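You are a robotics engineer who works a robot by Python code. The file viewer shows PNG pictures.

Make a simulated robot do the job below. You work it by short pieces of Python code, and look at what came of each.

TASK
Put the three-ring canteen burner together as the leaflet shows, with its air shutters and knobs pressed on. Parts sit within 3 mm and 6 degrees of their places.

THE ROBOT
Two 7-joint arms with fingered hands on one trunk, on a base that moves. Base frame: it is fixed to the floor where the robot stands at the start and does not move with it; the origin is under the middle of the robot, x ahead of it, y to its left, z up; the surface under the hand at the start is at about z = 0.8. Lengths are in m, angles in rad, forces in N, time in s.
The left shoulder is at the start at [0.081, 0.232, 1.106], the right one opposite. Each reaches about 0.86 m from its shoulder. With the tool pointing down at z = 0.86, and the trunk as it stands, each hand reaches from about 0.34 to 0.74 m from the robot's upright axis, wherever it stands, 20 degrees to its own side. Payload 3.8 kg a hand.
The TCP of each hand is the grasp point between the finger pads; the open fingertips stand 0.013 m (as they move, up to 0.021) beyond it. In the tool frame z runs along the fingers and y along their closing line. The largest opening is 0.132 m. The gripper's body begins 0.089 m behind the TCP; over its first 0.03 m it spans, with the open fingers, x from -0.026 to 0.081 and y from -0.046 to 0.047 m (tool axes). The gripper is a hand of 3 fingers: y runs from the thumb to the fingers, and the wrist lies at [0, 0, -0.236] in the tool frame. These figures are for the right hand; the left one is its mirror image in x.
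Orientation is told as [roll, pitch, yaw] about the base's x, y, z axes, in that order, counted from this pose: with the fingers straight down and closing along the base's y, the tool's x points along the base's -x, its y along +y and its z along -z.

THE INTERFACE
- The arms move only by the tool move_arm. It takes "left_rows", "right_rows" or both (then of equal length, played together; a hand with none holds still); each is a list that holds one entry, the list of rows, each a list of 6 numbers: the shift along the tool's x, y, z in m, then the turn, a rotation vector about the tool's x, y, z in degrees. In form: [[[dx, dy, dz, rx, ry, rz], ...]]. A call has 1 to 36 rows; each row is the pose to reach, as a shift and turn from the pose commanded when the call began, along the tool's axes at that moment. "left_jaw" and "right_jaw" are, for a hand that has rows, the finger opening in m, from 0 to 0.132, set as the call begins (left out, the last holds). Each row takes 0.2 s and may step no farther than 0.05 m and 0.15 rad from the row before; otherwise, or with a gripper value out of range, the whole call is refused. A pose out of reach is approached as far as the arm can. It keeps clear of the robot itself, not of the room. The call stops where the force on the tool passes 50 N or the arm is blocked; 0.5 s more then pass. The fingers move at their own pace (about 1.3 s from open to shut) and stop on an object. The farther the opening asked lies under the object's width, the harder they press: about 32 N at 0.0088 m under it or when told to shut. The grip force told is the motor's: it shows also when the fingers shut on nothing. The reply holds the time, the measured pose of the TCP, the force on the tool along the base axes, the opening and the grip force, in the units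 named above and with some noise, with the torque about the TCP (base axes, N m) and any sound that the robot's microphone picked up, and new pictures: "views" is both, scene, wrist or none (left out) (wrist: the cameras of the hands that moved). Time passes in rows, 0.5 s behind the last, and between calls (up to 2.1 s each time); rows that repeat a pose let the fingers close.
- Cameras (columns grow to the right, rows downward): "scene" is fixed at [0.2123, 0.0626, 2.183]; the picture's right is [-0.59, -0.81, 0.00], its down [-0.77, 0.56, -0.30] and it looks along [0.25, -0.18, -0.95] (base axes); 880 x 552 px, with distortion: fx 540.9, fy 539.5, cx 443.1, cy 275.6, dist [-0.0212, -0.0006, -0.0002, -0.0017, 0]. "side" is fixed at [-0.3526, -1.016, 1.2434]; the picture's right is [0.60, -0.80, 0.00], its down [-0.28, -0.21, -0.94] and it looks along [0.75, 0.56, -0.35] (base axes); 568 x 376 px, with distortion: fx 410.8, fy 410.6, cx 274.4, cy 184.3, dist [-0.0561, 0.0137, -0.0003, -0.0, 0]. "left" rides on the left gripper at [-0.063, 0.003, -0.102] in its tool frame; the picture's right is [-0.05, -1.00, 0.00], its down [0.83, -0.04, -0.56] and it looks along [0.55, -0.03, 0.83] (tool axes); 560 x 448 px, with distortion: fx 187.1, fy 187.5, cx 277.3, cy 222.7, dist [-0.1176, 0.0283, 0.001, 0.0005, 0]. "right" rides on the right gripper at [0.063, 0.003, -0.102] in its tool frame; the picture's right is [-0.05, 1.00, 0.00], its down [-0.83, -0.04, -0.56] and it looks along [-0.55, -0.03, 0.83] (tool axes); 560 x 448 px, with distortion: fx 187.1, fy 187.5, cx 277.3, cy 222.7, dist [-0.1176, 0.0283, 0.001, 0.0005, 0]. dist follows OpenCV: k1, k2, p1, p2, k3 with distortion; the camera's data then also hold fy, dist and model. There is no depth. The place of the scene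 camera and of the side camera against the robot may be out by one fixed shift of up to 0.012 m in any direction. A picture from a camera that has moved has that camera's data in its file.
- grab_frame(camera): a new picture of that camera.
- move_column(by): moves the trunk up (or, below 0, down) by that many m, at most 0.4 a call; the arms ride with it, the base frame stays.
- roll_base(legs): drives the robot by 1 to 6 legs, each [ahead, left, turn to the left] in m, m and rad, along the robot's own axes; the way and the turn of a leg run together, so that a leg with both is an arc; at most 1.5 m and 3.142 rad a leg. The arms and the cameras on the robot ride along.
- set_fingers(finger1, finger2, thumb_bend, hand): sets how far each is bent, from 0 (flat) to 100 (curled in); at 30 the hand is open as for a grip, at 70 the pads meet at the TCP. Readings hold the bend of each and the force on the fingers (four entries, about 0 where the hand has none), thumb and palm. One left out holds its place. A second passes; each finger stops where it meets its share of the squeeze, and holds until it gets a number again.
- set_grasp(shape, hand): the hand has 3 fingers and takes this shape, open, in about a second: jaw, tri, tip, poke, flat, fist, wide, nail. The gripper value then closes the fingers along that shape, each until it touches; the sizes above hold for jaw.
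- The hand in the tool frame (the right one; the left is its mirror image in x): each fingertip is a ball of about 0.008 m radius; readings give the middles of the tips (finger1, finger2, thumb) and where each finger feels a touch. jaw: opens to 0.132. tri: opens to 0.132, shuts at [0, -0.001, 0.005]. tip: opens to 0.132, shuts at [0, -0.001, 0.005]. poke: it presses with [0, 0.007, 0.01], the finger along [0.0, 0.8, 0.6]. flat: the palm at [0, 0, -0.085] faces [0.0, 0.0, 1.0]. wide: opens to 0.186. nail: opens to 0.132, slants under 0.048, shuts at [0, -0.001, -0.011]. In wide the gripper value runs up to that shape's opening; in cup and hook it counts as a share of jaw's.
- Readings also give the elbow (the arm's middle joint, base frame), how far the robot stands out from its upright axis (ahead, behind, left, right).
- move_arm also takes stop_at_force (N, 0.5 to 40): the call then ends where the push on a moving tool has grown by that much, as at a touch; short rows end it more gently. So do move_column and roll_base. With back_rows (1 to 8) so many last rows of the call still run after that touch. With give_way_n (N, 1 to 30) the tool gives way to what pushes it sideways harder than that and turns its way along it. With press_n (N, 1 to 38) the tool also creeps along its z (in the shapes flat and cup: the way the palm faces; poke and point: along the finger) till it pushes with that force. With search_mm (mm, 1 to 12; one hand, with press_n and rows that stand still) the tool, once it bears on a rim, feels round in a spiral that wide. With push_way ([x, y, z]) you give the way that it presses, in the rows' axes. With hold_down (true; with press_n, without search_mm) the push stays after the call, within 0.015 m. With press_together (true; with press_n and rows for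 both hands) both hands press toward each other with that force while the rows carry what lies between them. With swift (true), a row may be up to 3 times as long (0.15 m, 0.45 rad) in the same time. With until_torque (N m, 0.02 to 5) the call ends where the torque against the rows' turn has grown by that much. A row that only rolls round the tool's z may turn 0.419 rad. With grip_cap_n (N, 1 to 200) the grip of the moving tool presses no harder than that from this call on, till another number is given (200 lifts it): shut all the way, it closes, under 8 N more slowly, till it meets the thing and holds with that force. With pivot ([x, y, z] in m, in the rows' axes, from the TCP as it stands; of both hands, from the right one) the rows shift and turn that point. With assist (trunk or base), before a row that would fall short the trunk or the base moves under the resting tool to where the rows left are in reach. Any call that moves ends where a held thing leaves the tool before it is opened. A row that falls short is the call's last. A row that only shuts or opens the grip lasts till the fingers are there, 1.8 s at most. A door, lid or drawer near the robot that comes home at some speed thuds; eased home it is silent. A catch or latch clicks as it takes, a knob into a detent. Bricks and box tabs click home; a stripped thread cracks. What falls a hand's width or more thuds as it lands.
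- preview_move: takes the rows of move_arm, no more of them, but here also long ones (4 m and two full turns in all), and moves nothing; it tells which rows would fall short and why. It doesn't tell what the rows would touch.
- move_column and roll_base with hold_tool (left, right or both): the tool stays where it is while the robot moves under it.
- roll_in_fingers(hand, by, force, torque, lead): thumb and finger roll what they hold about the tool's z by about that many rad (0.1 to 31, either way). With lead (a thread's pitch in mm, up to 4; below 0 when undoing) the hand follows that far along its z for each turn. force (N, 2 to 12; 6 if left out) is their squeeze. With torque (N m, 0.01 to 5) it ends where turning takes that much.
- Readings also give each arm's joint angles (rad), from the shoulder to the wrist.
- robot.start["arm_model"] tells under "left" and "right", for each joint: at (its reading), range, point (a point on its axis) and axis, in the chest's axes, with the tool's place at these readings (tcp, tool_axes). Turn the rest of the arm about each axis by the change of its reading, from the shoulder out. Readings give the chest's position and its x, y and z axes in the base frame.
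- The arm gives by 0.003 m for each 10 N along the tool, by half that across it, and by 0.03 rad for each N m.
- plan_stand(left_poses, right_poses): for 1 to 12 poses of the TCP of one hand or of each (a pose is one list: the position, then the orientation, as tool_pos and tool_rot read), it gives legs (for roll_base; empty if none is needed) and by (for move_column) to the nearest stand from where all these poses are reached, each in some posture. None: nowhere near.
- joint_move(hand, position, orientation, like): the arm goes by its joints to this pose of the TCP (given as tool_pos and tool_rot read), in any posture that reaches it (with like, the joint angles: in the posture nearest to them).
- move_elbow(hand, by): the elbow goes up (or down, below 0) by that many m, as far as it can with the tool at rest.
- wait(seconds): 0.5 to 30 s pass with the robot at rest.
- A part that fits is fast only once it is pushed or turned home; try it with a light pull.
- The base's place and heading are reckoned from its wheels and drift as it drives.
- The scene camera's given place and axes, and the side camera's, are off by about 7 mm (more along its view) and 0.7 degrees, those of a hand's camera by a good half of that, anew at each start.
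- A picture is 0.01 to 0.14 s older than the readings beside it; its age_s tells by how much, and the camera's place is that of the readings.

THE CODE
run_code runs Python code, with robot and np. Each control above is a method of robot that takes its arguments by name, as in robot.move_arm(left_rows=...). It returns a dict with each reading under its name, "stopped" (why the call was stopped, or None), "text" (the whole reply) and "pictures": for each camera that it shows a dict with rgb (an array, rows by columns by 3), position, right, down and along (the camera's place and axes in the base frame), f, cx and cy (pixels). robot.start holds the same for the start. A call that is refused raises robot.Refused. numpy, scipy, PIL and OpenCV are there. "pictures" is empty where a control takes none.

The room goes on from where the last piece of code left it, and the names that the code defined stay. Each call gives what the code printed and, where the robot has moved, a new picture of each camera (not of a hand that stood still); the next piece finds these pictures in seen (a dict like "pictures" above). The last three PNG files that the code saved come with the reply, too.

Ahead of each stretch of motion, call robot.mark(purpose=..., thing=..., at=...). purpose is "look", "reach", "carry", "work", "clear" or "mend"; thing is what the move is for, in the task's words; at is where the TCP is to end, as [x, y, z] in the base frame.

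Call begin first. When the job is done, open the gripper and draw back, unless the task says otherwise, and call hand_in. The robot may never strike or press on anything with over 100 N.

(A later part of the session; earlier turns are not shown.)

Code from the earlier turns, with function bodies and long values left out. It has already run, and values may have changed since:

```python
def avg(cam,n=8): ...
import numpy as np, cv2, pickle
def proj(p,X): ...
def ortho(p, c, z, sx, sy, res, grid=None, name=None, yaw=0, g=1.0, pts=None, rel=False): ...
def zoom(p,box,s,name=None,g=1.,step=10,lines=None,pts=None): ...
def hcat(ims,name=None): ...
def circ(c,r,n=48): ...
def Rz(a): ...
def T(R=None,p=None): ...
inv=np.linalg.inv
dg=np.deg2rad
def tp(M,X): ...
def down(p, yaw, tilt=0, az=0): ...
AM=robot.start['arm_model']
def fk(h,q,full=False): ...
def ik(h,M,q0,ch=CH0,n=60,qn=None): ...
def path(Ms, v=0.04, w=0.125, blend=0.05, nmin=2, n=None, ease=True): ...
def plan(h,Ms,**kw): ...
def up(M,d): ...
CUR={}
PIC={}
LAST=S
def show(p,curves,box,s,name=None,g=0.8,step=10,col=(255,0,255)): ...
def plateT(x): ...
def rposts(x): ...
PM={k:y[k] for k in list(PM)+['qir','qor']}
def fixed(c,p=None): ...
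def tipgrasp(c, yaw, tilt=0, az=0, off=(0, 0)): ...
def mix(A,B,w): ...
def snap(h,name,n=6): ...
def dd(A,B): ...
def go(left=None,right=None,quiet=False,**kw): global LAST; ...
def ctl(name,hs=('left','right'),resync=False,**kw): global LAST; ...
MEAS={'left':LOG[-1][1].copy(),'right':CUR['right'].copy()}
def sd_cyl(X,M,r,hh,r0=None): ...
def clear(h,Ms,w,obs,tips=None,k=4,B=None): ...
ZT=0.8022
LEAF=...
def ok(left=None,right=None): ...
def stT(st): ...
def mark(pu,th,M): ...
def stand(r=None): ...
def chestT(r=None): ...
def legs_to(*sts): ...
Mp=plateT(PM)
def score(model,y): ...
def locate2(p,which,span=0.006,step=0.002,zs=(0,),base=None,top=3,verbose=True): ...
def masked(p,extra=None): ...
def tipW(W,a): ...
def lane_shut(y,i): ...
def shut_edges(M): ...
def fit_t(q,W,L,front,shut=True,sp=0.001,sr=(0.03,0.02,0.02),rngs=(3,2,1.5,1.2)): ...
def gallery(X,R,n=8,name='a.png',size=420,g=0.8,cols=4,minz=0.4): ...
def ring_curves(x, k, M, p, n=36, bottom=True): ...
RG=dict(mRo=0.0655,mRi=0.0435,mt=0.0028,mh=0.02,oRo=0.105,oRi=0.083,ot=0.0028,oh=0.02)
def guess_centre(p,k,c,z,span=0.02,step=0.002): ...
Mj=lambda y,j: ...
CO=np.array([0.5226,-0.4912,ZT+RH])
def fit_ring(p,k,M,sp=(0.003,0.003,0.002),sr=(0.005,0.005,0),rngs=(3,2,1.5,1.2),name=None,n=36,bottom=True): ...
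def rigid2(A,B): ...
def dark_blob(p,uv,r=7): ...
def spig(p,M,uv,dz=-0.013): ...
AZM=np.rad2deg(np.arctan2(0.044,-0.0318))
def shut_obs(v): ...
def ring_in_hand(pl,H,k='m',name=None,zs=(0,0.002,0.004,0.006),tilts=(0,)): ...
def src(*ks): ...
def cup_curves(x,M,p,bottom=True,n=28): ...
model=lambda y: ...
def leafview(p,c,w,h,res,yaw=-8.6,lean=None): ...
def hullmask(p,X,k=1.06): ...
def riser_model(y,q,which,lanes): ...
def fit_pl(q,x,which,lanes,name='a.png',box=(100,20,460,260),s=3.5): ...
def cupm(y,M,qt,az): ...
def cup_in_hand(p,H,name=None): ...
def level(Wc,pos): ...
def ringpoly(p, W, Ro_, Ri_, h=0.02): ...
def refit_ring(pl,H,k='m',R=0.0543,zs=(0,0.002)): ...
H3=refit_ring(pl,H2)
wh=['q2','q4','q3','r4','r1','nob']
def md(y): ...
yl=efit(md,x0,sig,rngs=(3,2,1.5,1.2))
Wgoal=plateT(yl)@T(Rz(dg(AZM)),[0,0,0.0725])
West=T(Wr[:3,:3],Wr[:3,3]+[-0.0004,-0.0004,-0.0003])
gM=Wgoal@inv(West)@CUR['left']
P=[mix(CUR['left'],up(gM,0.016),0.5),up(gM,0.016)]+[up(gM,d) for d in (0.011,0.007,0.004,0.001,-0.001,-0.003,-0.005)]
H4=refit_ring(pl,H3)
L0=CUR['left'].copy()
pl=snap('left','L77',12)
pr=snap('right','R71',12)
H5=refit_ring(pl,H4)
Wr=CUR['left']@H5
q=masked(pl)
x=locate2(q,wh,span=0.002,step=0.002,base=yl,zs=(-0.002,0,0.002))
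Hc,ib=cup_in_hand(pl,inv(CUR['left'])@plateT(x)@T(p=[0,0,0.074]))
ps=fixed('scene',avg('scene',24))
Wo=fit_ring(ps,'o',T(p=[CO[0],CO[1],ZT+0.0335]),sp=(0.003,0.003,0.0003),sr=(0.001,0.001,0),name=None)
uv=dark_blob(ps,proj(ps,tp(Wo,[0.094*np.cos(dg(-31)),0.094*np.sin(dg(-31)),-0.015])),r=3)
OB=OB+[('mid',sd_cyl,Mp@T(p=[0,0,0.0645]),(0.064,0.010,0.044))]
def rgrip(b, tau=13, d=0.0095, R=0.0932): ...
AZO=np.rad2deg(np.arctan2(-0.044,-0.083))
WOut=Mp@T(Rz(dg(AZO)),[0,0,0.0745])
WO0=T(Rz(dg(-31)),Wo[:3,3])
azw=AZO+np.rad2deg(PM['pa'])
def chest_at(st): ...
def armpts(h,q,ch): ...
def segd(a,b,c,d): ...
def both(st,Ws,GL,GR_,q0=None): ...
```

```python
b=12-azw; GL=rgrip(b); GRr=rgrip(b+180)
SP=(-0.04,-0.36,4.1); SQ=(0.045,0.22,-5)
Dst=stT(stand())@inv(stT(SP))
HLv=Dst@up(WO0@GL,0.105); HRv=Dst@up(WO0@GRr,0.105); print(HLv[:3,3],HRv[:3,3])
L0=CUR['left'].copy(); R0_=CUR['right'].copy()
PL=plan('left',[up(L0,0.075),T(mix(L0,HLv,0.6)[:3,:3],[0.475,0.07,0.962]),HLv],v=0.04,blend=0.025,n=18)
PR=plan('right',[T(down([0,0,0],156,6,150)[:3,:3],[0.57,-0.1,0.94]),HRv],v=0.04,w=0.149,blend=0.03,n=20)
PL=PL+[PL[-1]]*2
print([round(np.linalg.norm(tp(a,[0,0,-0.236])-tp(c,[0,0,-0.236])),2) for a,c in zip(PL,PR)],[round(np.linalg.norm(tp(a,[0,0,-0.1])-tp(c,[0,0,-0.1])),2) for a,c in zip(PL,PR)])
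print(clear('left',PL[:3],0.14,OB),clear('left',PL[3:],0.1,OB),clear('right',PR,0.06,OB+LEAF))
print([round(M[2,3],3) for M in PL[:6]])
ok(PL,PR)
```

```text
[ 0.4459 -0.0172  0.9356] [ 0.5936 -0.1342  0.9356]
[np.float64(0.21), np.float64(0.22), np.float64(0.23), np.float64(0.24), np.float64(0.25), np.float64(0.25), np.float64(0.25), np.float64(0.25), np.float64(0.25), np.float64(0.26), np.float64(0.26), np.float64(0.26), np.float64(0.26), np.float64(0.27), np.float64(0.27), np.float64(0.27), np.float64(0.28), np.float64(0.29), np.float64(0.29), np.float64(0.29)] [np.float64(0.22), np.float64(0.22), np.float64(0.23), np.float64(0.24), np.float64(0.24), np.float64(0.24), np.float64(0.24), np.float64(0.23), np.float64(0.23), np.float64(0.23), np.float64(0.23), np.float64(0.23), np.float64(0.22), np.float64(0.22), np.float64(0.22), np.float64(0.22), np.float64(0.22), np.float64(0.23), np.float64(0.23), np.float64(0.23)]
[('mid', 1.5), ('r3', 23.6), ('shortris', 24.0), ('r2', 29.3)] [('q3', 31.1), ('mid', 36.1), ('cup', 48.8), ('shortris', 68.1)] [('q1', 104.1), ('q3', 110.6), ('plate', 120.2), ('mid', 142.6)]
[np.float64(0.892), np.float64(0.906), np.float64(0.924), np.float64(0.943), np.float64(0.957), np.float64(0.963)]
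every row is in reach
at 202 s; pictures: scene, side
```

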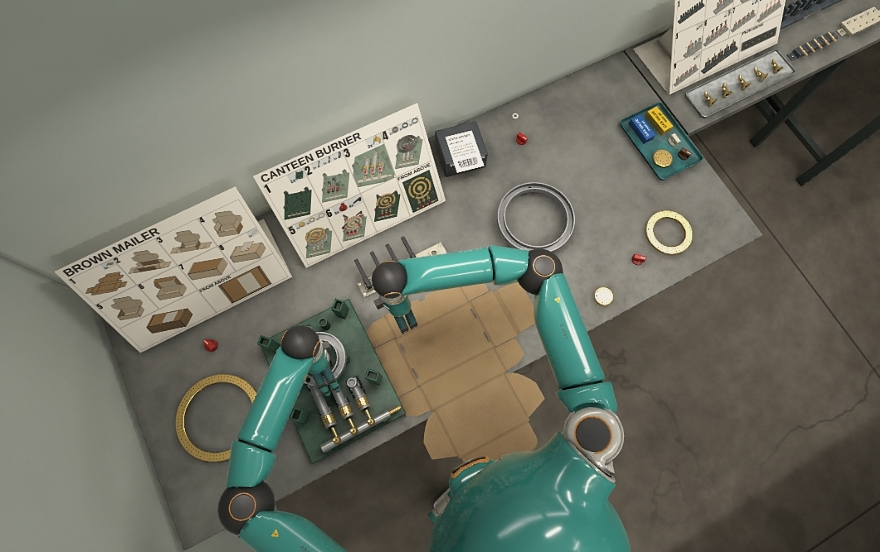

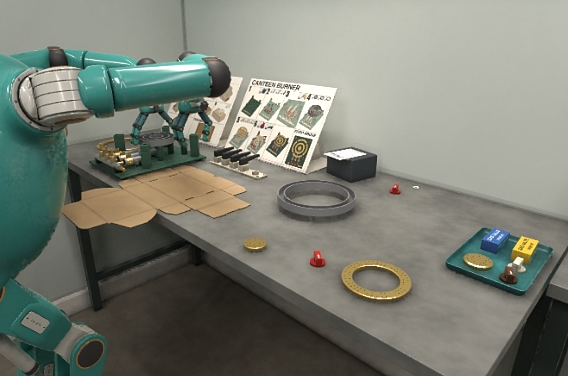

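```python
PL=plan('left',[up(L0,0.075),T(mix(L0,HLv,0.6)[:3,:3],[0.475,0.07,0.962]),HLv],v=0.04,blend=0.025,n=16); PL=PL+[PL[-1]]*4
ok(PL,PR)
mark('reach','outer ring body',WO0@GL)
r=go(left=PL,right=PR,right_jaw=0.038)
assert r['stopped'] is None
lg_=legs_to(SP); print(lg_)
r=ctl('roll_base',resync=True,legs=lg_); print(stand())
pl=snap('left','L78',12); pr=snap('right','R72',12)
hcat([zoom(pl,(60,0,500,380),1.9,g=0.8,step=50,lines=[tp(WO0,circ([0,0,0],0.104))]),zoom(pr,(60,0,500,380),1.9,g=0.8,step=50,lines=[tp(WO0,circ([0,0,0],0.104))])],'a.png')
```

```text
every row is in reach
t=205.8 stopped: None
  left pos [0.4629, -0.0186, 0.9355] rot [-0.224, 0.001, 0.912] F [0.0, 0.2, -0.1] M [0.01, -0.03, -0.04] w 0.1403 g 0.1
     q [2.087, 0.527, -1.372, 1.581, -1.564, 1.36, 0.784] elbow [0.3518, 0.3008, 1.176] ff [0.0, 0.0, 0.1, 0.0, 0.0, 0.0]
  right pos [0.6116, -0.1371, 0.9338] rot [-0.228, 0.001, -2.238] F [0.1, -0.2, -0.7] M [0.02, 0.01, -0.04] w 0.0381 g 0.0
     q [1.82, 0.855, -1.105, 0.846, -1.447, 1.789, -1.977] elbow [0.375, -0.2758, 1.1309] ff [0.0, 0.0, 0.1, 0.0, 0.1, 0.0]
  > left joints allow a turn about the tool's z of: [3.665, -2.094]
  > right joints allow a turn about the tool's z of: [5.061, -0.873]
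     meas [ 0.446  -0.0145  0.9357] minus goal [0.15 2.77 0.09 0.13 0.08 0.24] 
     meas [ 0.594  -0.1334  0.9344] minus goal [ 0.37  0.73 -1.23  0.04  0.03 -0.14] 
[[-0.0269, -0.4153, 0.0006]]
t=209.9 stopped: None
  left pos [0.4718, -0.4311, 0.9363] rot [-0.224, 0.0, 0.918] F [0.1, -0.4, -0.2] M [0.01, -0.02, -0.01] w 0.1403 g 0.1
     q [2.087, 0.525, -1.372, 1.58, -1.562, 1.36, 0.784] elbow [0.355, -0.1099, 1.1772] ff [0.0, 0.0, 0.0, 0.0, 0.1, 0.1]
  right pos [0.6206, -0.5485, 0.9338] rot [-0.227, 0.002, -2.233] F [0.7, -0.5, -0.2] M [-0.01, 0.0, 0.01] w 0.0381 g 0.0
     q [1.82, 0.857, -1.105, 0.85, -1.447, 1.787, -1.972] elbow [0.3858, -0.6896, 1.1301] ff [0.0, 0.0, 0.0, 0.0, 0.1, 0.0]
     meas left [ 0.4514 -0.428   0.9358] minus cur [   5.56 -410.75    0.26    0.16    0.19    0.65]
     meas right [ 0.6004 -0.5459  0.9336] minus cur [   6.8  -411.69   -1.95    0.03   -0.01    0.01]
[-0.0371 -0.3632  4.3507]
at 210 s; pictures: scene, right, left, side, a.png
```

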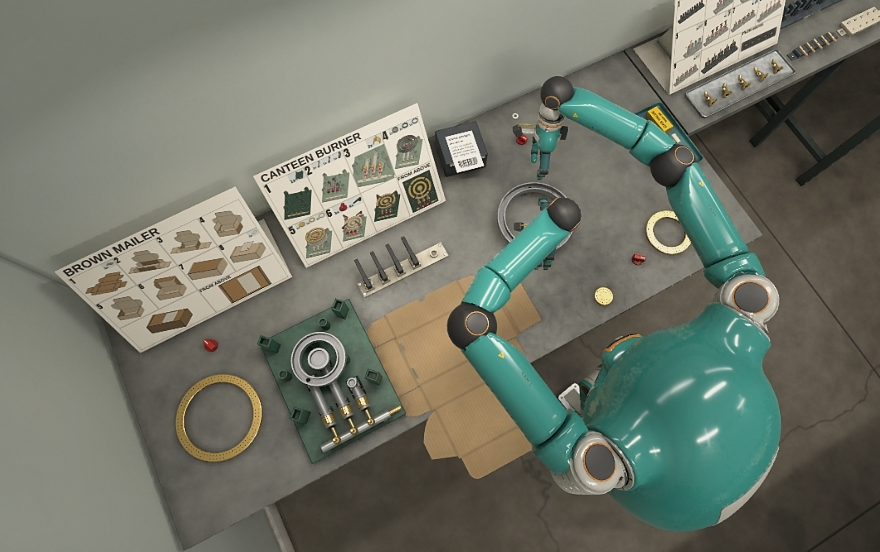

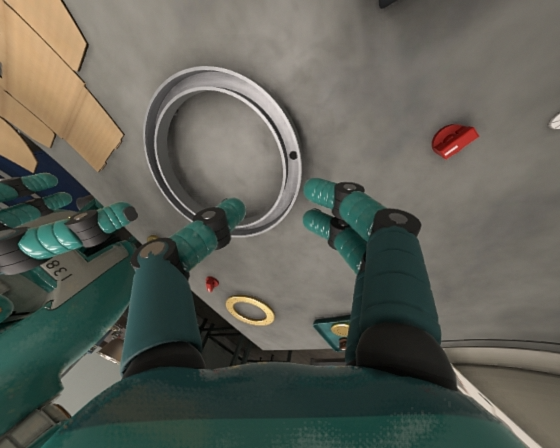

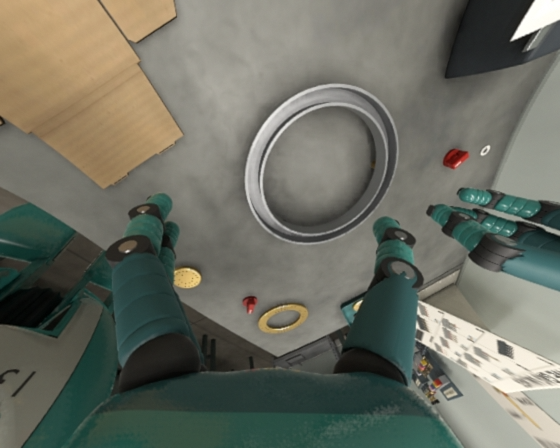

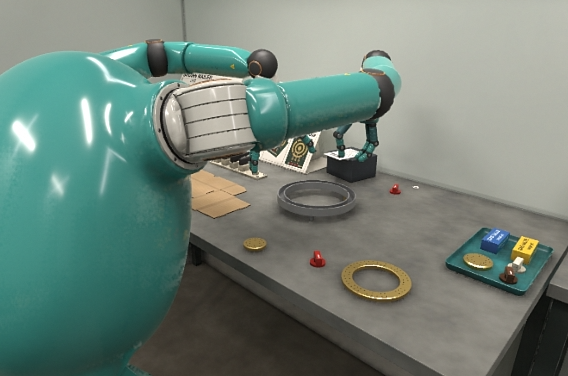

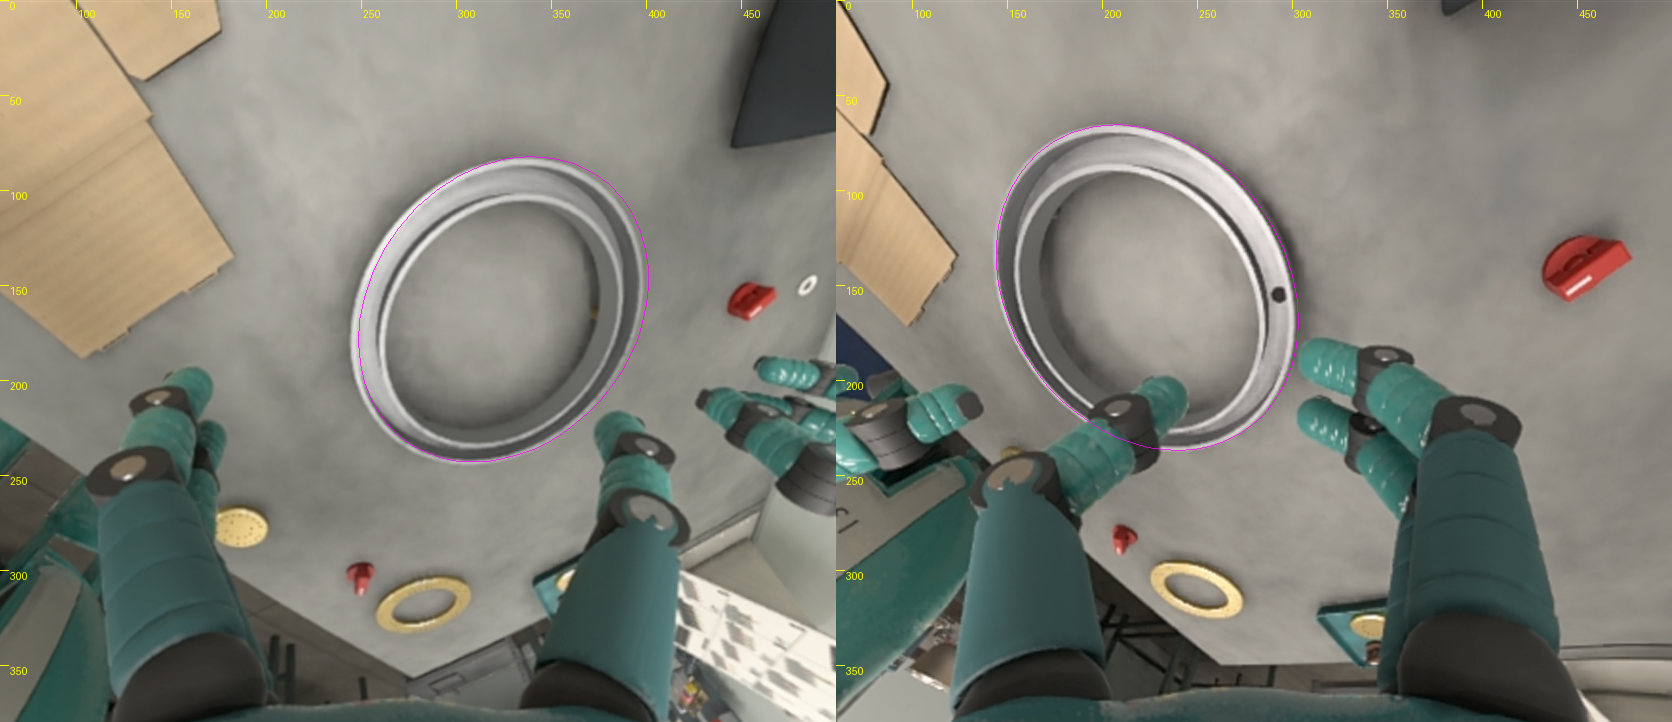

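```python
def best_ring(q,k,W,span=0.006,step=0.003,sp=(0.003,0.003,0.002),sr=(0.01,0.01,0),name=None):
    c=[]
    for dx in np.arange(-span,span+1e-6,step):
        for dy in np.arange(-span,span+1e-6,step):
            M=T(p=[dx,dy,0])@W; c.append((score(lambda y:ring_curves(RG,k,M,q,36,False),None),M))
    c.sort(key=lambda t:-t[0]); o=[]
    import io,contextlib
    for s,M in c[:3]:
        with contextlib.redirect_stdout(io.StringIO()): M2=fit_ring(q,k,M,sp=sp,sr=sr,n=48)
        o.append((score(lambda y:ring_curves(RG,k,M2,q,48,False),None),M2))
    o.sort(key=lambda t:-t[0]); print([round(t[0]) for t in o]); return o[0][1]
WL_=best_ring(masked(pl),'o',WO0); WR_=best_ring(masked(pr),'o',WO0); print(dd(WL_,WO0),dd(WR_,WO0))
uv=dark_blob(pr,(293,155),r=6); rr_,aa=spig(pr,WR_,uv,-0.015); print(uv,rr_,aa)
WR_=WR_@T(Rz(dg(aa))); WL_=WL_@T(Rz(dg(aa)))
a=show(pl,[c for _,_,c,_ in ring_curves(RG,'o',WL_,pl,48)]+[tp(WL_,circ([0.094,0,-0.033],0.006,12))],(235,70,410,255),4.5)
b_=show(pr,[c for _,_,c,_ in ring_curves(RG,'o',WR_,pr,48)],(135,55,310,245),4.5); hcat([a,b_],'a.png')
```

```text
[163, 161, 161]
[148, 148, 148]
[-4.45  1.83 -0.53  0.03  0.03  0.  ] [-1.99  1.78 -0.02  0.07 -0.12 -0.  ]
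[292.7287 154.9771] 0.09391114941380689 0.23720994465367126
at 210 s; pictures: a.png
```

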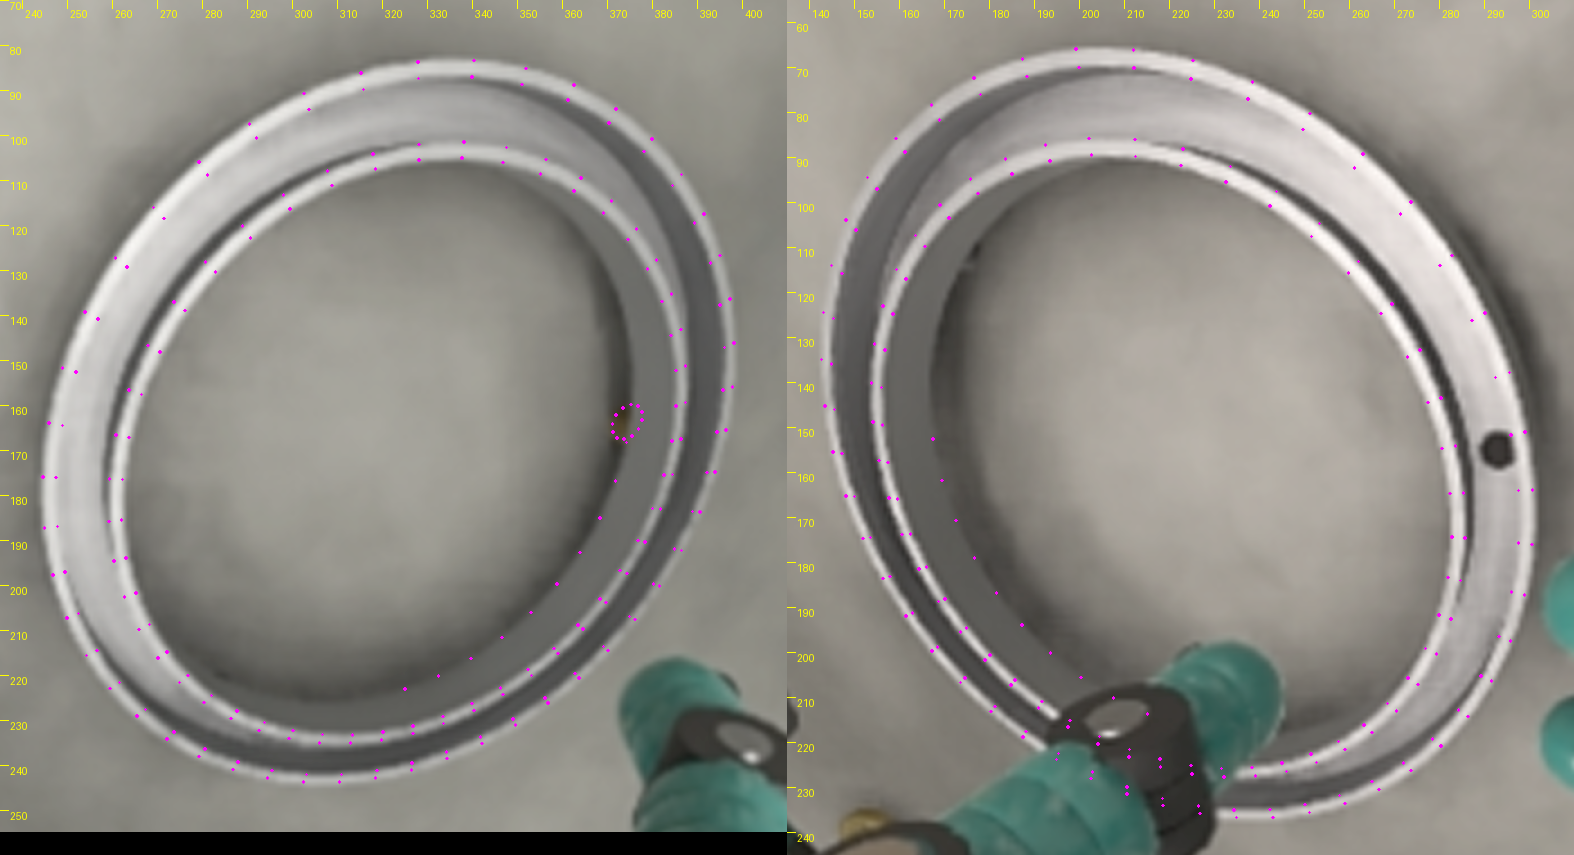

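```python
gl=WL_@GL; gr=WR_@GRr
PL=plan('left',[up(gl,0.04),gl],v=0.022,blend=0.02,n=8); PR=plan('right',[up(gr,0.04),gr],v=0.022,blend=0.02,n=8)
ok(PL,PR)
mark('reach','outer ring body',gl)
r=go(left=PL,right=PR,left_jaw=0.038)
pl=snap('left','L79',12); pr=snap('right','R73',12)
WL2=best_ring(masked(pl),'o',WL_,0.002,0.002); WR2=best_ring(masked(pr),'o',WR_,0.002,0.002); print(dd(WL2,WL_),dd(WR2,WR_))
for h,W in (('left',WL2),('right',WR2)):
    X=tp(inv(W)@CUR[h],np.array(r[h+'_fingertips'])); print(h,'R',(np.hypot(X[:,0],X[:,1])*1e3).round(1),'z',(X[:,2]*1e3).round(1))
a=show(pl,[c for _,_,c,_ in ring_curves(RG,'o',WL2,pl,48)],(200,60,540,340),2.4)
b_=show(pr,[c for _,_,c,_ in ring_curves(RG,'o',WR2,pr,48)],(20,60,360,340),2.4); hcat([a,b_],'a.png')
```

```text
every row is in reach
t=211.9 stopped: None
  left pos [0.4645, -0.434, 0.8308] rot [-0.224, -0.001, 0.911] F [0.5, 0.6, 0.2] M [-0.03, 0.0, 0.01] w 0.0377 g 0.0
     q [1.934, 0.461, -1.484, 1.59, -1.738, 1.225, 0.841] elbow [0.3585, -0.1191, 1.1177] ff [0.0, 0.0, 0.0, 0.0, 0.0, 0.1]
  right pos [0.6162, -0.5503, 0.8303] rot [-0.227, 0.0, -2.233] F [0.3, 0.0, -0.1] M [0.0, 0.0, -0.01] w 0.0381 g 0.0
     q [1.655, 0.831, -1.127, 0.888, -1.485, 1.618, -1.991] elbow [0.378, -0.6972, 1.0752] ff [0.0, 0.1, 0.0, 0.0, 0.0, 0.0]
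  > left joints allow a turn about the tool's z of: [3.84, -2.618]
  > right joints allow a turn about the tool's z of: [4.887, -0.873]
     meas [ 0.444  -0.4312  0.8308] minus goal [ 0.09  0.38  0.69  0.15  0.15 -0.04] 
     meas [ 0.5947 -0.5475  0.8298] minus goal [-0.02  0.29 -0.86 -0.16  0.22 -0.13] 
[134, 133, 133]
[130, 129, 129]
[ 1.63 -0.61  0.66 -0.12 -0.11  0.  ] [-0.4  -0.61  0.95  0.07 -0.25 -0.  ]
left R [118.3 119.5  66.7] z [-15.9 -16.   -3.5]
right R [119.6 119.7  65.9] z [-17.4 -17.8  -4.5]
at 212 s; pictures: scene, right, left, side, a.png
```

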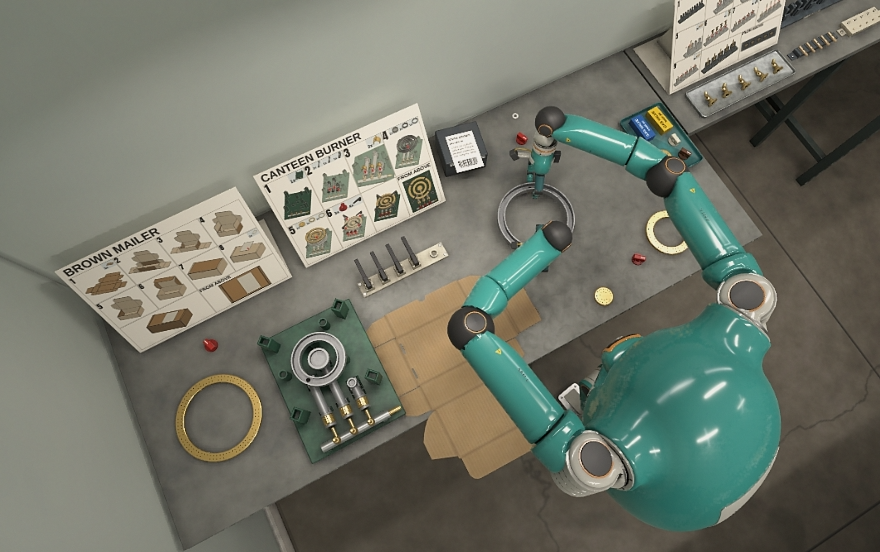

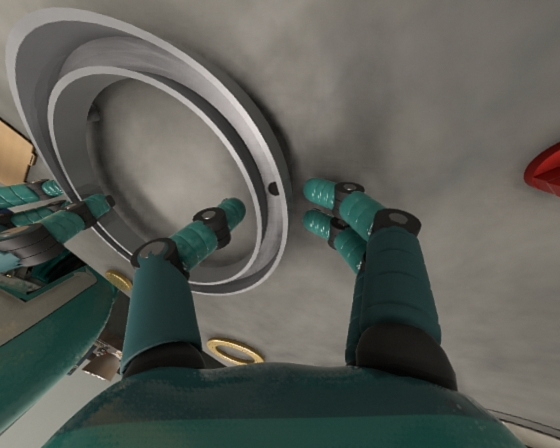

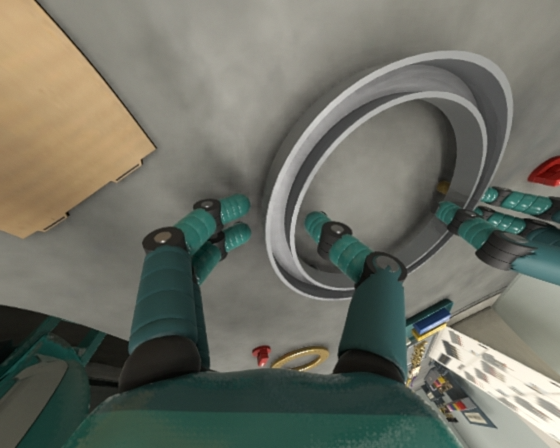

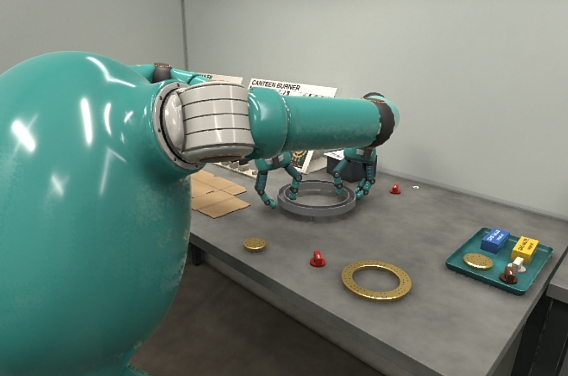

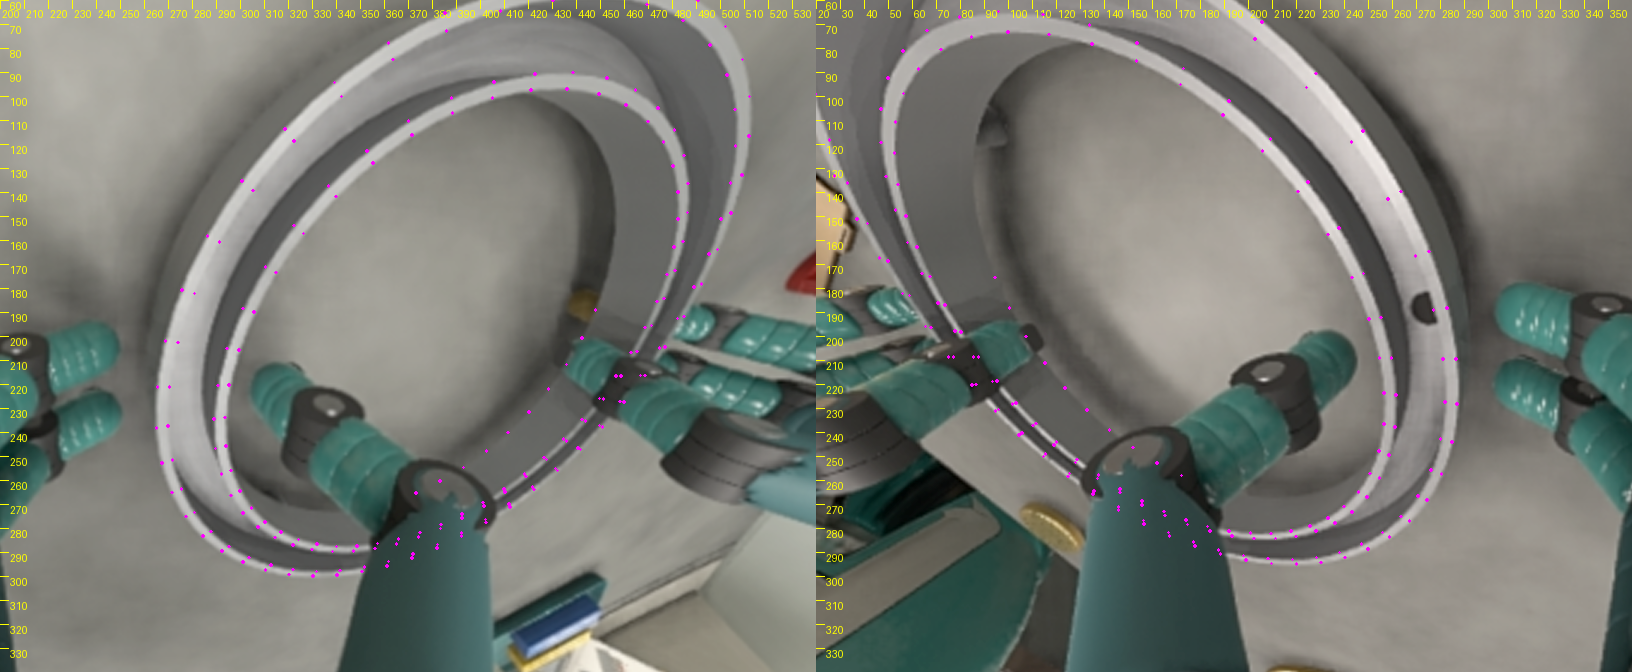

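```python
r=go(left=[CUR['left']],right=[up(CUR['right'],0.0005)],left_jaw=0.008,right_jaw=0.008,grip_cap_n=22)
pl=snap('left','L80',12); pr=snap('right','R74',12)
WL2=best_ring(masked(pl),'o',WL2,0.002,0.002); WR2=best_ring(masked(pr),'o',WR2,0.002,0.002); print(dd(WL2,WL_),dd(WR2,WR_))
def tipsR(r,h,W):
    X=tp(inv(W)@CUR[h],np.array(r[h+'_fingertips'])); print(h,'R',(np.hypot(X[:,0],X[:,1])*1e3).round(1),'z',(X[:,2]*1e3).round(1))
tipsR(r,'left',WL2); tipsR(r,'right',WR2)
a=show(pl,[c for _,_,c,_ in ring_curves(RG,'o',WL2,pl,48)],(200,60,540,340),2.4)
b_=show(pr,[c for _,_,c,_ in ring_curves(RG,'o',WR2,pr,48)]+[tp(WR2,circ([0.094,0,-0.015],0.0045,12))],(20,60,360,340),2.4); hcat([a,b_],'a.png')
```

```text
t=213.1 stopped: None
  left pos [0.465, -0.4338, 0.8306] rot [-0.218, 0.002, 0.913] F [1.2, -0.6, -0.1] M [0.03, 0.03, 0.07] w 0.0183 g 21.8
     q [1.934, 0.461, -1.484, 1.587, -1.737, 1.227, 0.84] elbow [0.3585, -0.1191, 1.1177] ff [9.0, 8.2, 0.0, 0.0, 18.6, 0.1]
  right pos [0.6165, -0.5498, 0.8299] rot [-0.224, -0.003, -2.231] F [-2.2, -0.5, 0.2] M [-0.05, -0.1, -0.01] w 0.0166 g 22.0
     q [1.655, 0.834, -1.127, 0.897, -1.485, 1.616, -1.986] elbow [0.3813, -0.6971, 1.0769] ff [9.2, 8.8, 0.1, 0.0, 19.2, 0.0]
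  > left joints allow a turn about the tool's z of: [3.84, -2.618]
  > right joints allow a turn about the tool's z of: [4.887, -0.873]
     meas [ 0.4448 -0.4308  0.8311] minus goal [0.86 0.72 1.   0.16 0.33 0.04] 
     meas [ 0.5956 -0.5469  0.8307] minus goal [ 0.85  0.9  -0.48 -0.24  0.12 -0.1 ] 
[126, 126, 125]
[122, 122, 122]
[ 0.31  0.02  1.62 -0.54 -0.01 -0.  ] [-0.72 -0.17  1.29 -0.21  0.1  -0.  ]
left R [107.7 108.1  77.8] z [-12.7 -13.   -5.8]
right R [107.9 107.7  78.8] z [-13.7 -13.4  -5.8]
at 213 s; pictures: scene, right, left, side, a.png
```

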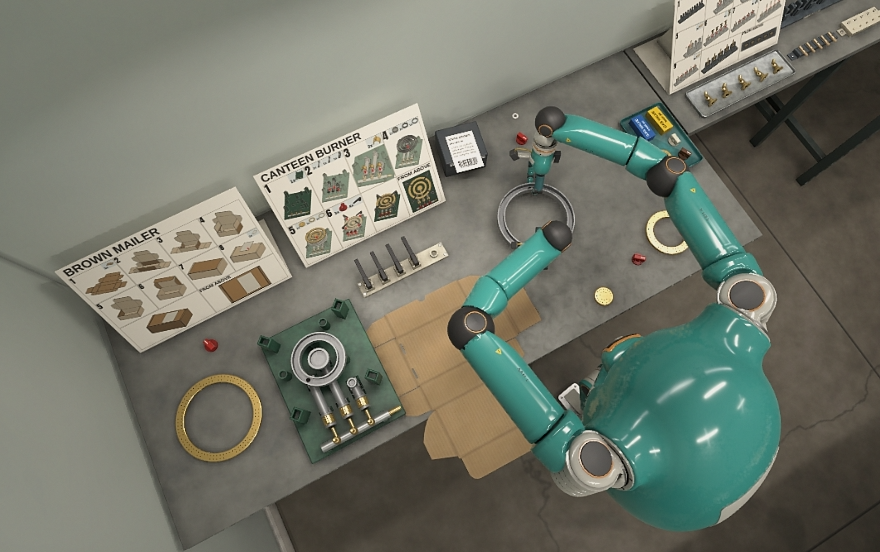

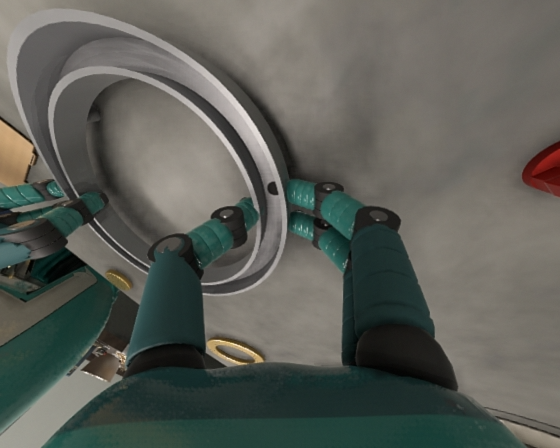

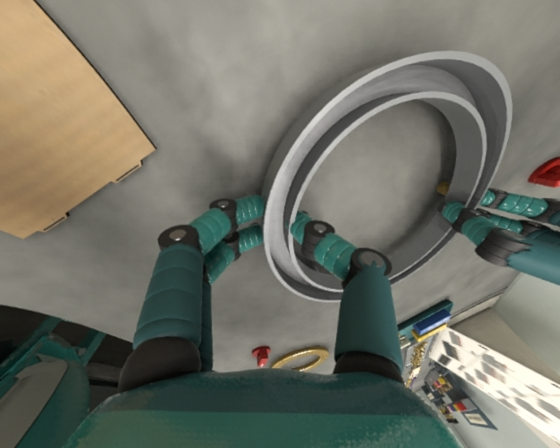

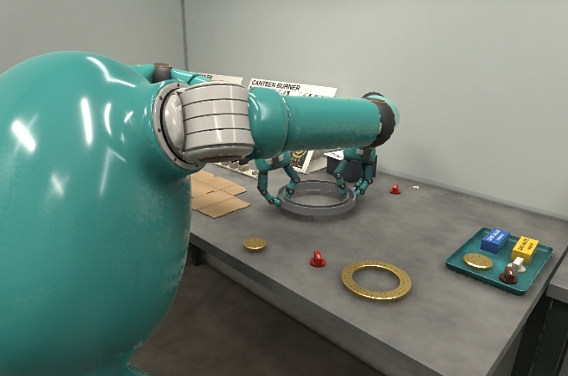

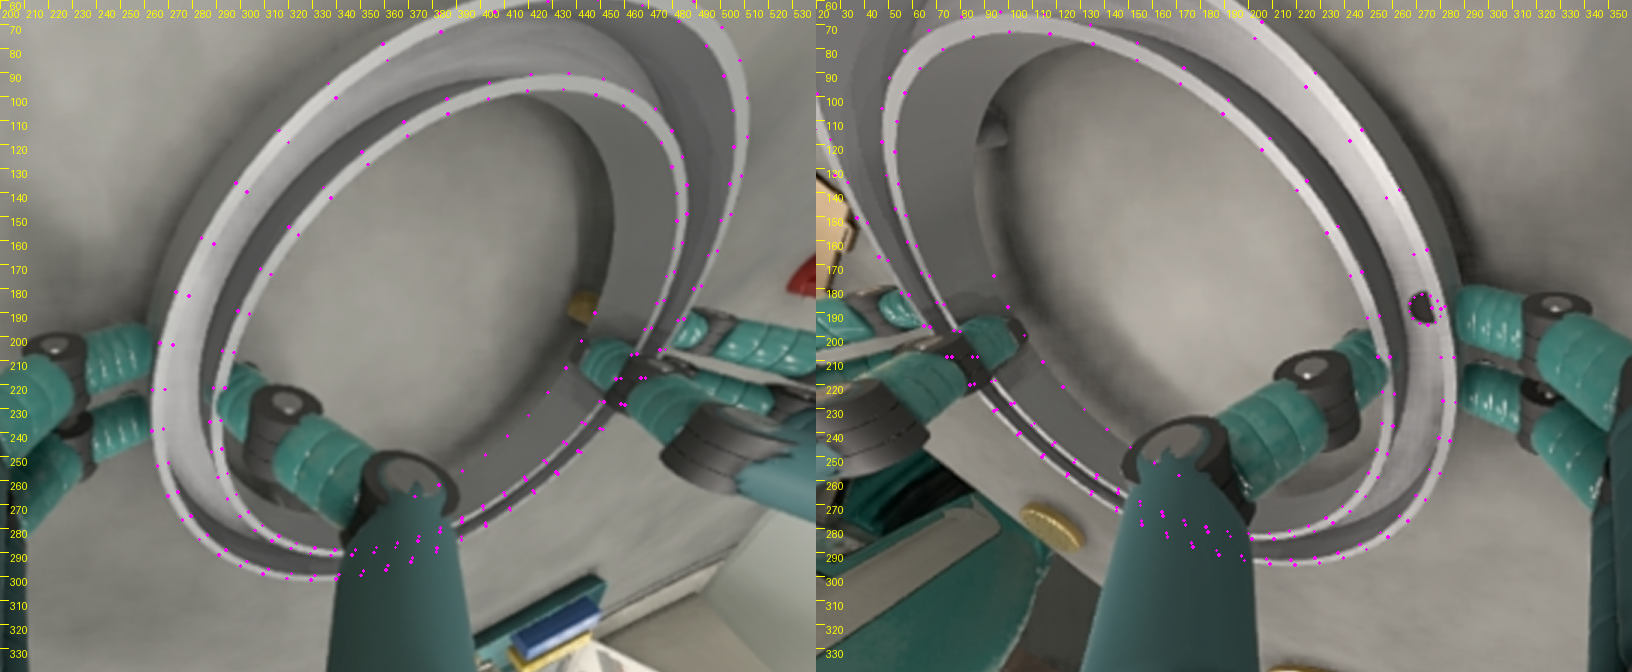

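```python
def duo(W0,Ws,**kw):
    gl=inv(W0)@CUR['left']; gr=inv(W0)@CUR['right']; P=path([W0]+list(Ws),**kw)
    return [W@gl for W in P],[W@gr for W in P],P
W0=T(Rz(np.arctan2(WR2[1,0],WR2[0,0])),WR2[:3,3])
Dq=stT(stand())@inv(stT(SQ))
Wpre=Dq@T(p=[WOut[0,3],WOut[1,3],0.958]); a0=np.rad2deg(np.arctan2(W0[1,0],W0[0,0]))
W1=T(Rz(dg(a0-68)),Wpre[:3,3]); print(W1[:3,3])
PL,PR,PW=duo(W0,[up(W0,0.045),T(Rz(dg(a0-25)),[0.50,-0.44,0.94]),W1],v=0.028,w=0.1,blend=0.025); print(len(PL),[round(W[2,3],3) for W in PW[:5]])
ok(PL,PR)
mark('carry','outer ring body',WOut@GL)
r=go(left=PL,right=PR)
pl=snap('left','L81',8); pr=snap('right','R75',8)
HLo=inv(PIC['L80']['tool'])@WL2; HRo=inv(PIC['R74']['tool'])@WR2
WL3=best_ring(masked(pl),'o',CUR['left']@HLo,0.002,0.002,sr=(0.03,0.03,0)); WR3=best_ring(masked(pr),'o',CUR['right']@HRo,0.002,0.002,sr=(0.03,0.03,0))
print(dd(WL3,CUR['left']@HLo),dd(WR3,CUR['right']@HRo)); tipsR(r,'left',WL3); tipsR(r,'right',WR3)
```

```text
[ 0.4503 -0.3232  0.958 ]
16 [np.float64(0.844), np.float64(0.864), np.float64(0.886), np.float64(0.899), np.float64(0.912)]
every row is in reach
t=216.6 stopped: None
  left pos [0.497, -0.2346, 0.9515] rot [-0.221, 0.0, -0.27] F [-0.6, -2.1, -2.1] M [0.13, -0.01, 0.04] w 0.0177 g 21.7
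     q [1.887, 0.974, -1.223, 1.571, -1.292, 1.508, -0.899] elbow [0.3104, 0.0371, 1.1544] ff [8.9, 8.8, 0.0, 0.0, 20.0, 0.0]
  right pos [0.4444, -0.4173, 0.9519] rot [-0.217, 0.003, 2.869] F [0.7, 2.5, -1.7] M [-0.13, 0.02, 0.02] w 0.0166 g 21.7
     q [1.758, 1.066, -1.045, 2.007, -1.491, 1.499, 0.131] elbow [0.3601, -0.7501, 1.1383] ff [9.7, 9.3, 0.0, 0.1, 21.0, 0.0]
  > left joints allow a turn about the tool's z of: [2.094, -4.014]
  > right joints allow a turn about the tool's z of: [2.793, -3.142]
     meas [ 0.4781 -0.2308  0.9516] minus goal [ 2.12  0.21  0.44  0.27 -0.12  0.3 ] 
     meas [ 0.425  -0.4125  0.9522] minus goal [ 0.36  1.9   0.01 -0.5   0.12  0.08] 
[126, 125, 125]
[121, 120, 120]
[-0.56 -0.13 -0.33  0.12  0.05 -0.  ] [ 0.54 -0.05  0.83  0.55  0.17 -0.  ]
left R [108.  107.7  78. ] z [-12.5 -13.1  -5.6]
right R [108.1 109.1  79. ] z [-14.1 -12.9  -6. ]
at 217 s; pictures: scene, right, left, side
```

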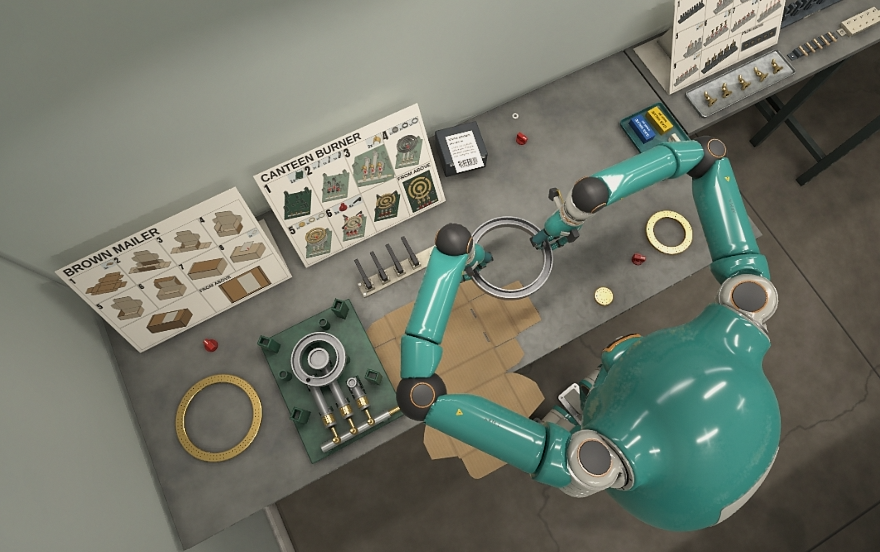

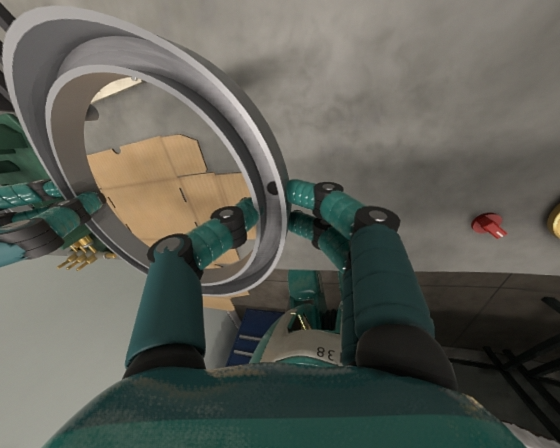

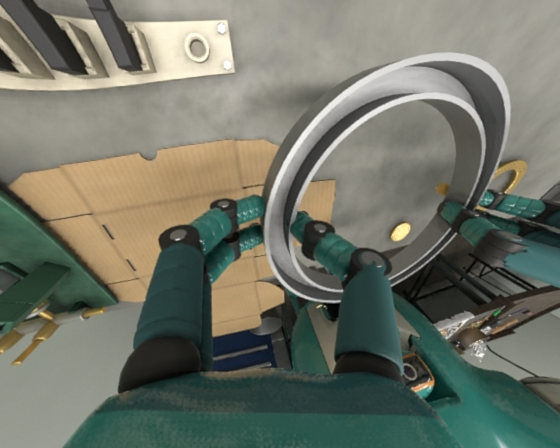

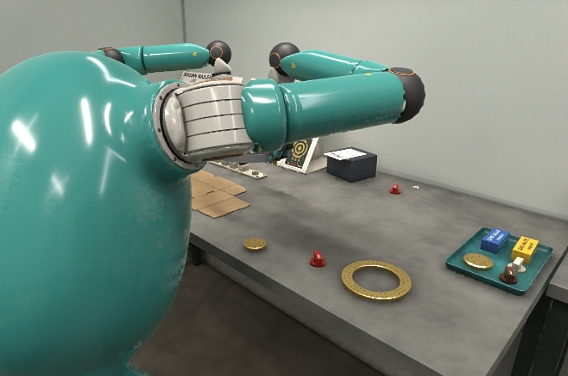

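```python
SQ=(0.045,0.21,-5)
lg_=legs_to((-0.045,0.09,-2),SQ); print(lg_)
HLo=inv(CUR['left'])@WL3; HRo=inv(CUR['right'])@WR3
relLR=inv(CUR['left'])@CUR['right']; mL0=MEAS['left'].copy(); cL0=CUR['left'].copy(); st0=stand()
r=ctl('roll_base',resync=False,legs=lg_); print(stand())
Dm=stT(stand())@inv(stT(st0))
for h in CUR: CUR[h]=Dm@CUR[h]; print(h,dd(MEAS[h],CUR[h]))
pl=snap('left','L82',12); pr=snap('right','R76',12)
lines=[tp(Mp,circ([0,0,0.0745],0.064))]+[tp(Mp,circ(c,0.011)) for c in rposts(PM)]
hcat([zoom(pl,(120,0,560,380),1.9,g=0.8,step=50,lines=lines),zoom(pr,(0,0,440,380),1.9,g=0.8,step=50,lines=lines)],'a.png')
```

```text
[[0.0014, 0.4533, -0.1108], [0.0825, 0.1253, -0.0524]]
t=222.7 stopped: None
  left pos [0.5892, 0.2399, 0.9517] rot [-0.221, 0.0, -0.438] F [0.2, -2.3, -1.6] M [0.06, -0.05, 0.06] w 0.0174 g 21.7
     q [1.887, 0.974, -1.225, 1.573, -1.293, 1.506, -0.897] elbow [0.4532, 0.5396, 1.1565] ff [9.1, 8.5, 0.1, 0.0, 19.9, 0.1]
  right pos [0.5071, 0.0682, 0.9515] rot [-0.216, 0.001, 2.7] F [0.0, 2.8, -3.0] M [-0.15, 0.01, -0.03] w 0.0166 g 21.9
     q [1.758, 1.066, -1.045, 2.005, -1.489, 1.499, 0.127] elbow [0.3672, -0.2473, 1.1372] ff [10.2, 8.3, 0.0, 0.0, 20.9, 0.0]
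     meas left [0.5735 0.2421 0.9512] minus cur [ 97.55 473.12   0.08   0.23  -0.11  -9.39]
     meas right [0.4912 0.0714 0.9506] minus cur [ 66.58 485.74  -1.58  -0.53   0.18  -9.49]
[ 0.0428  0.1986 -5.275 ]
left [ 2.8  -0.85  0.08  0.22 -0.13  0.24]
right [ 1.77  0.6  -1.58 -0.51  0.22  0.14]
at 223 s; pictures: scene, right, left, side, a.png
```

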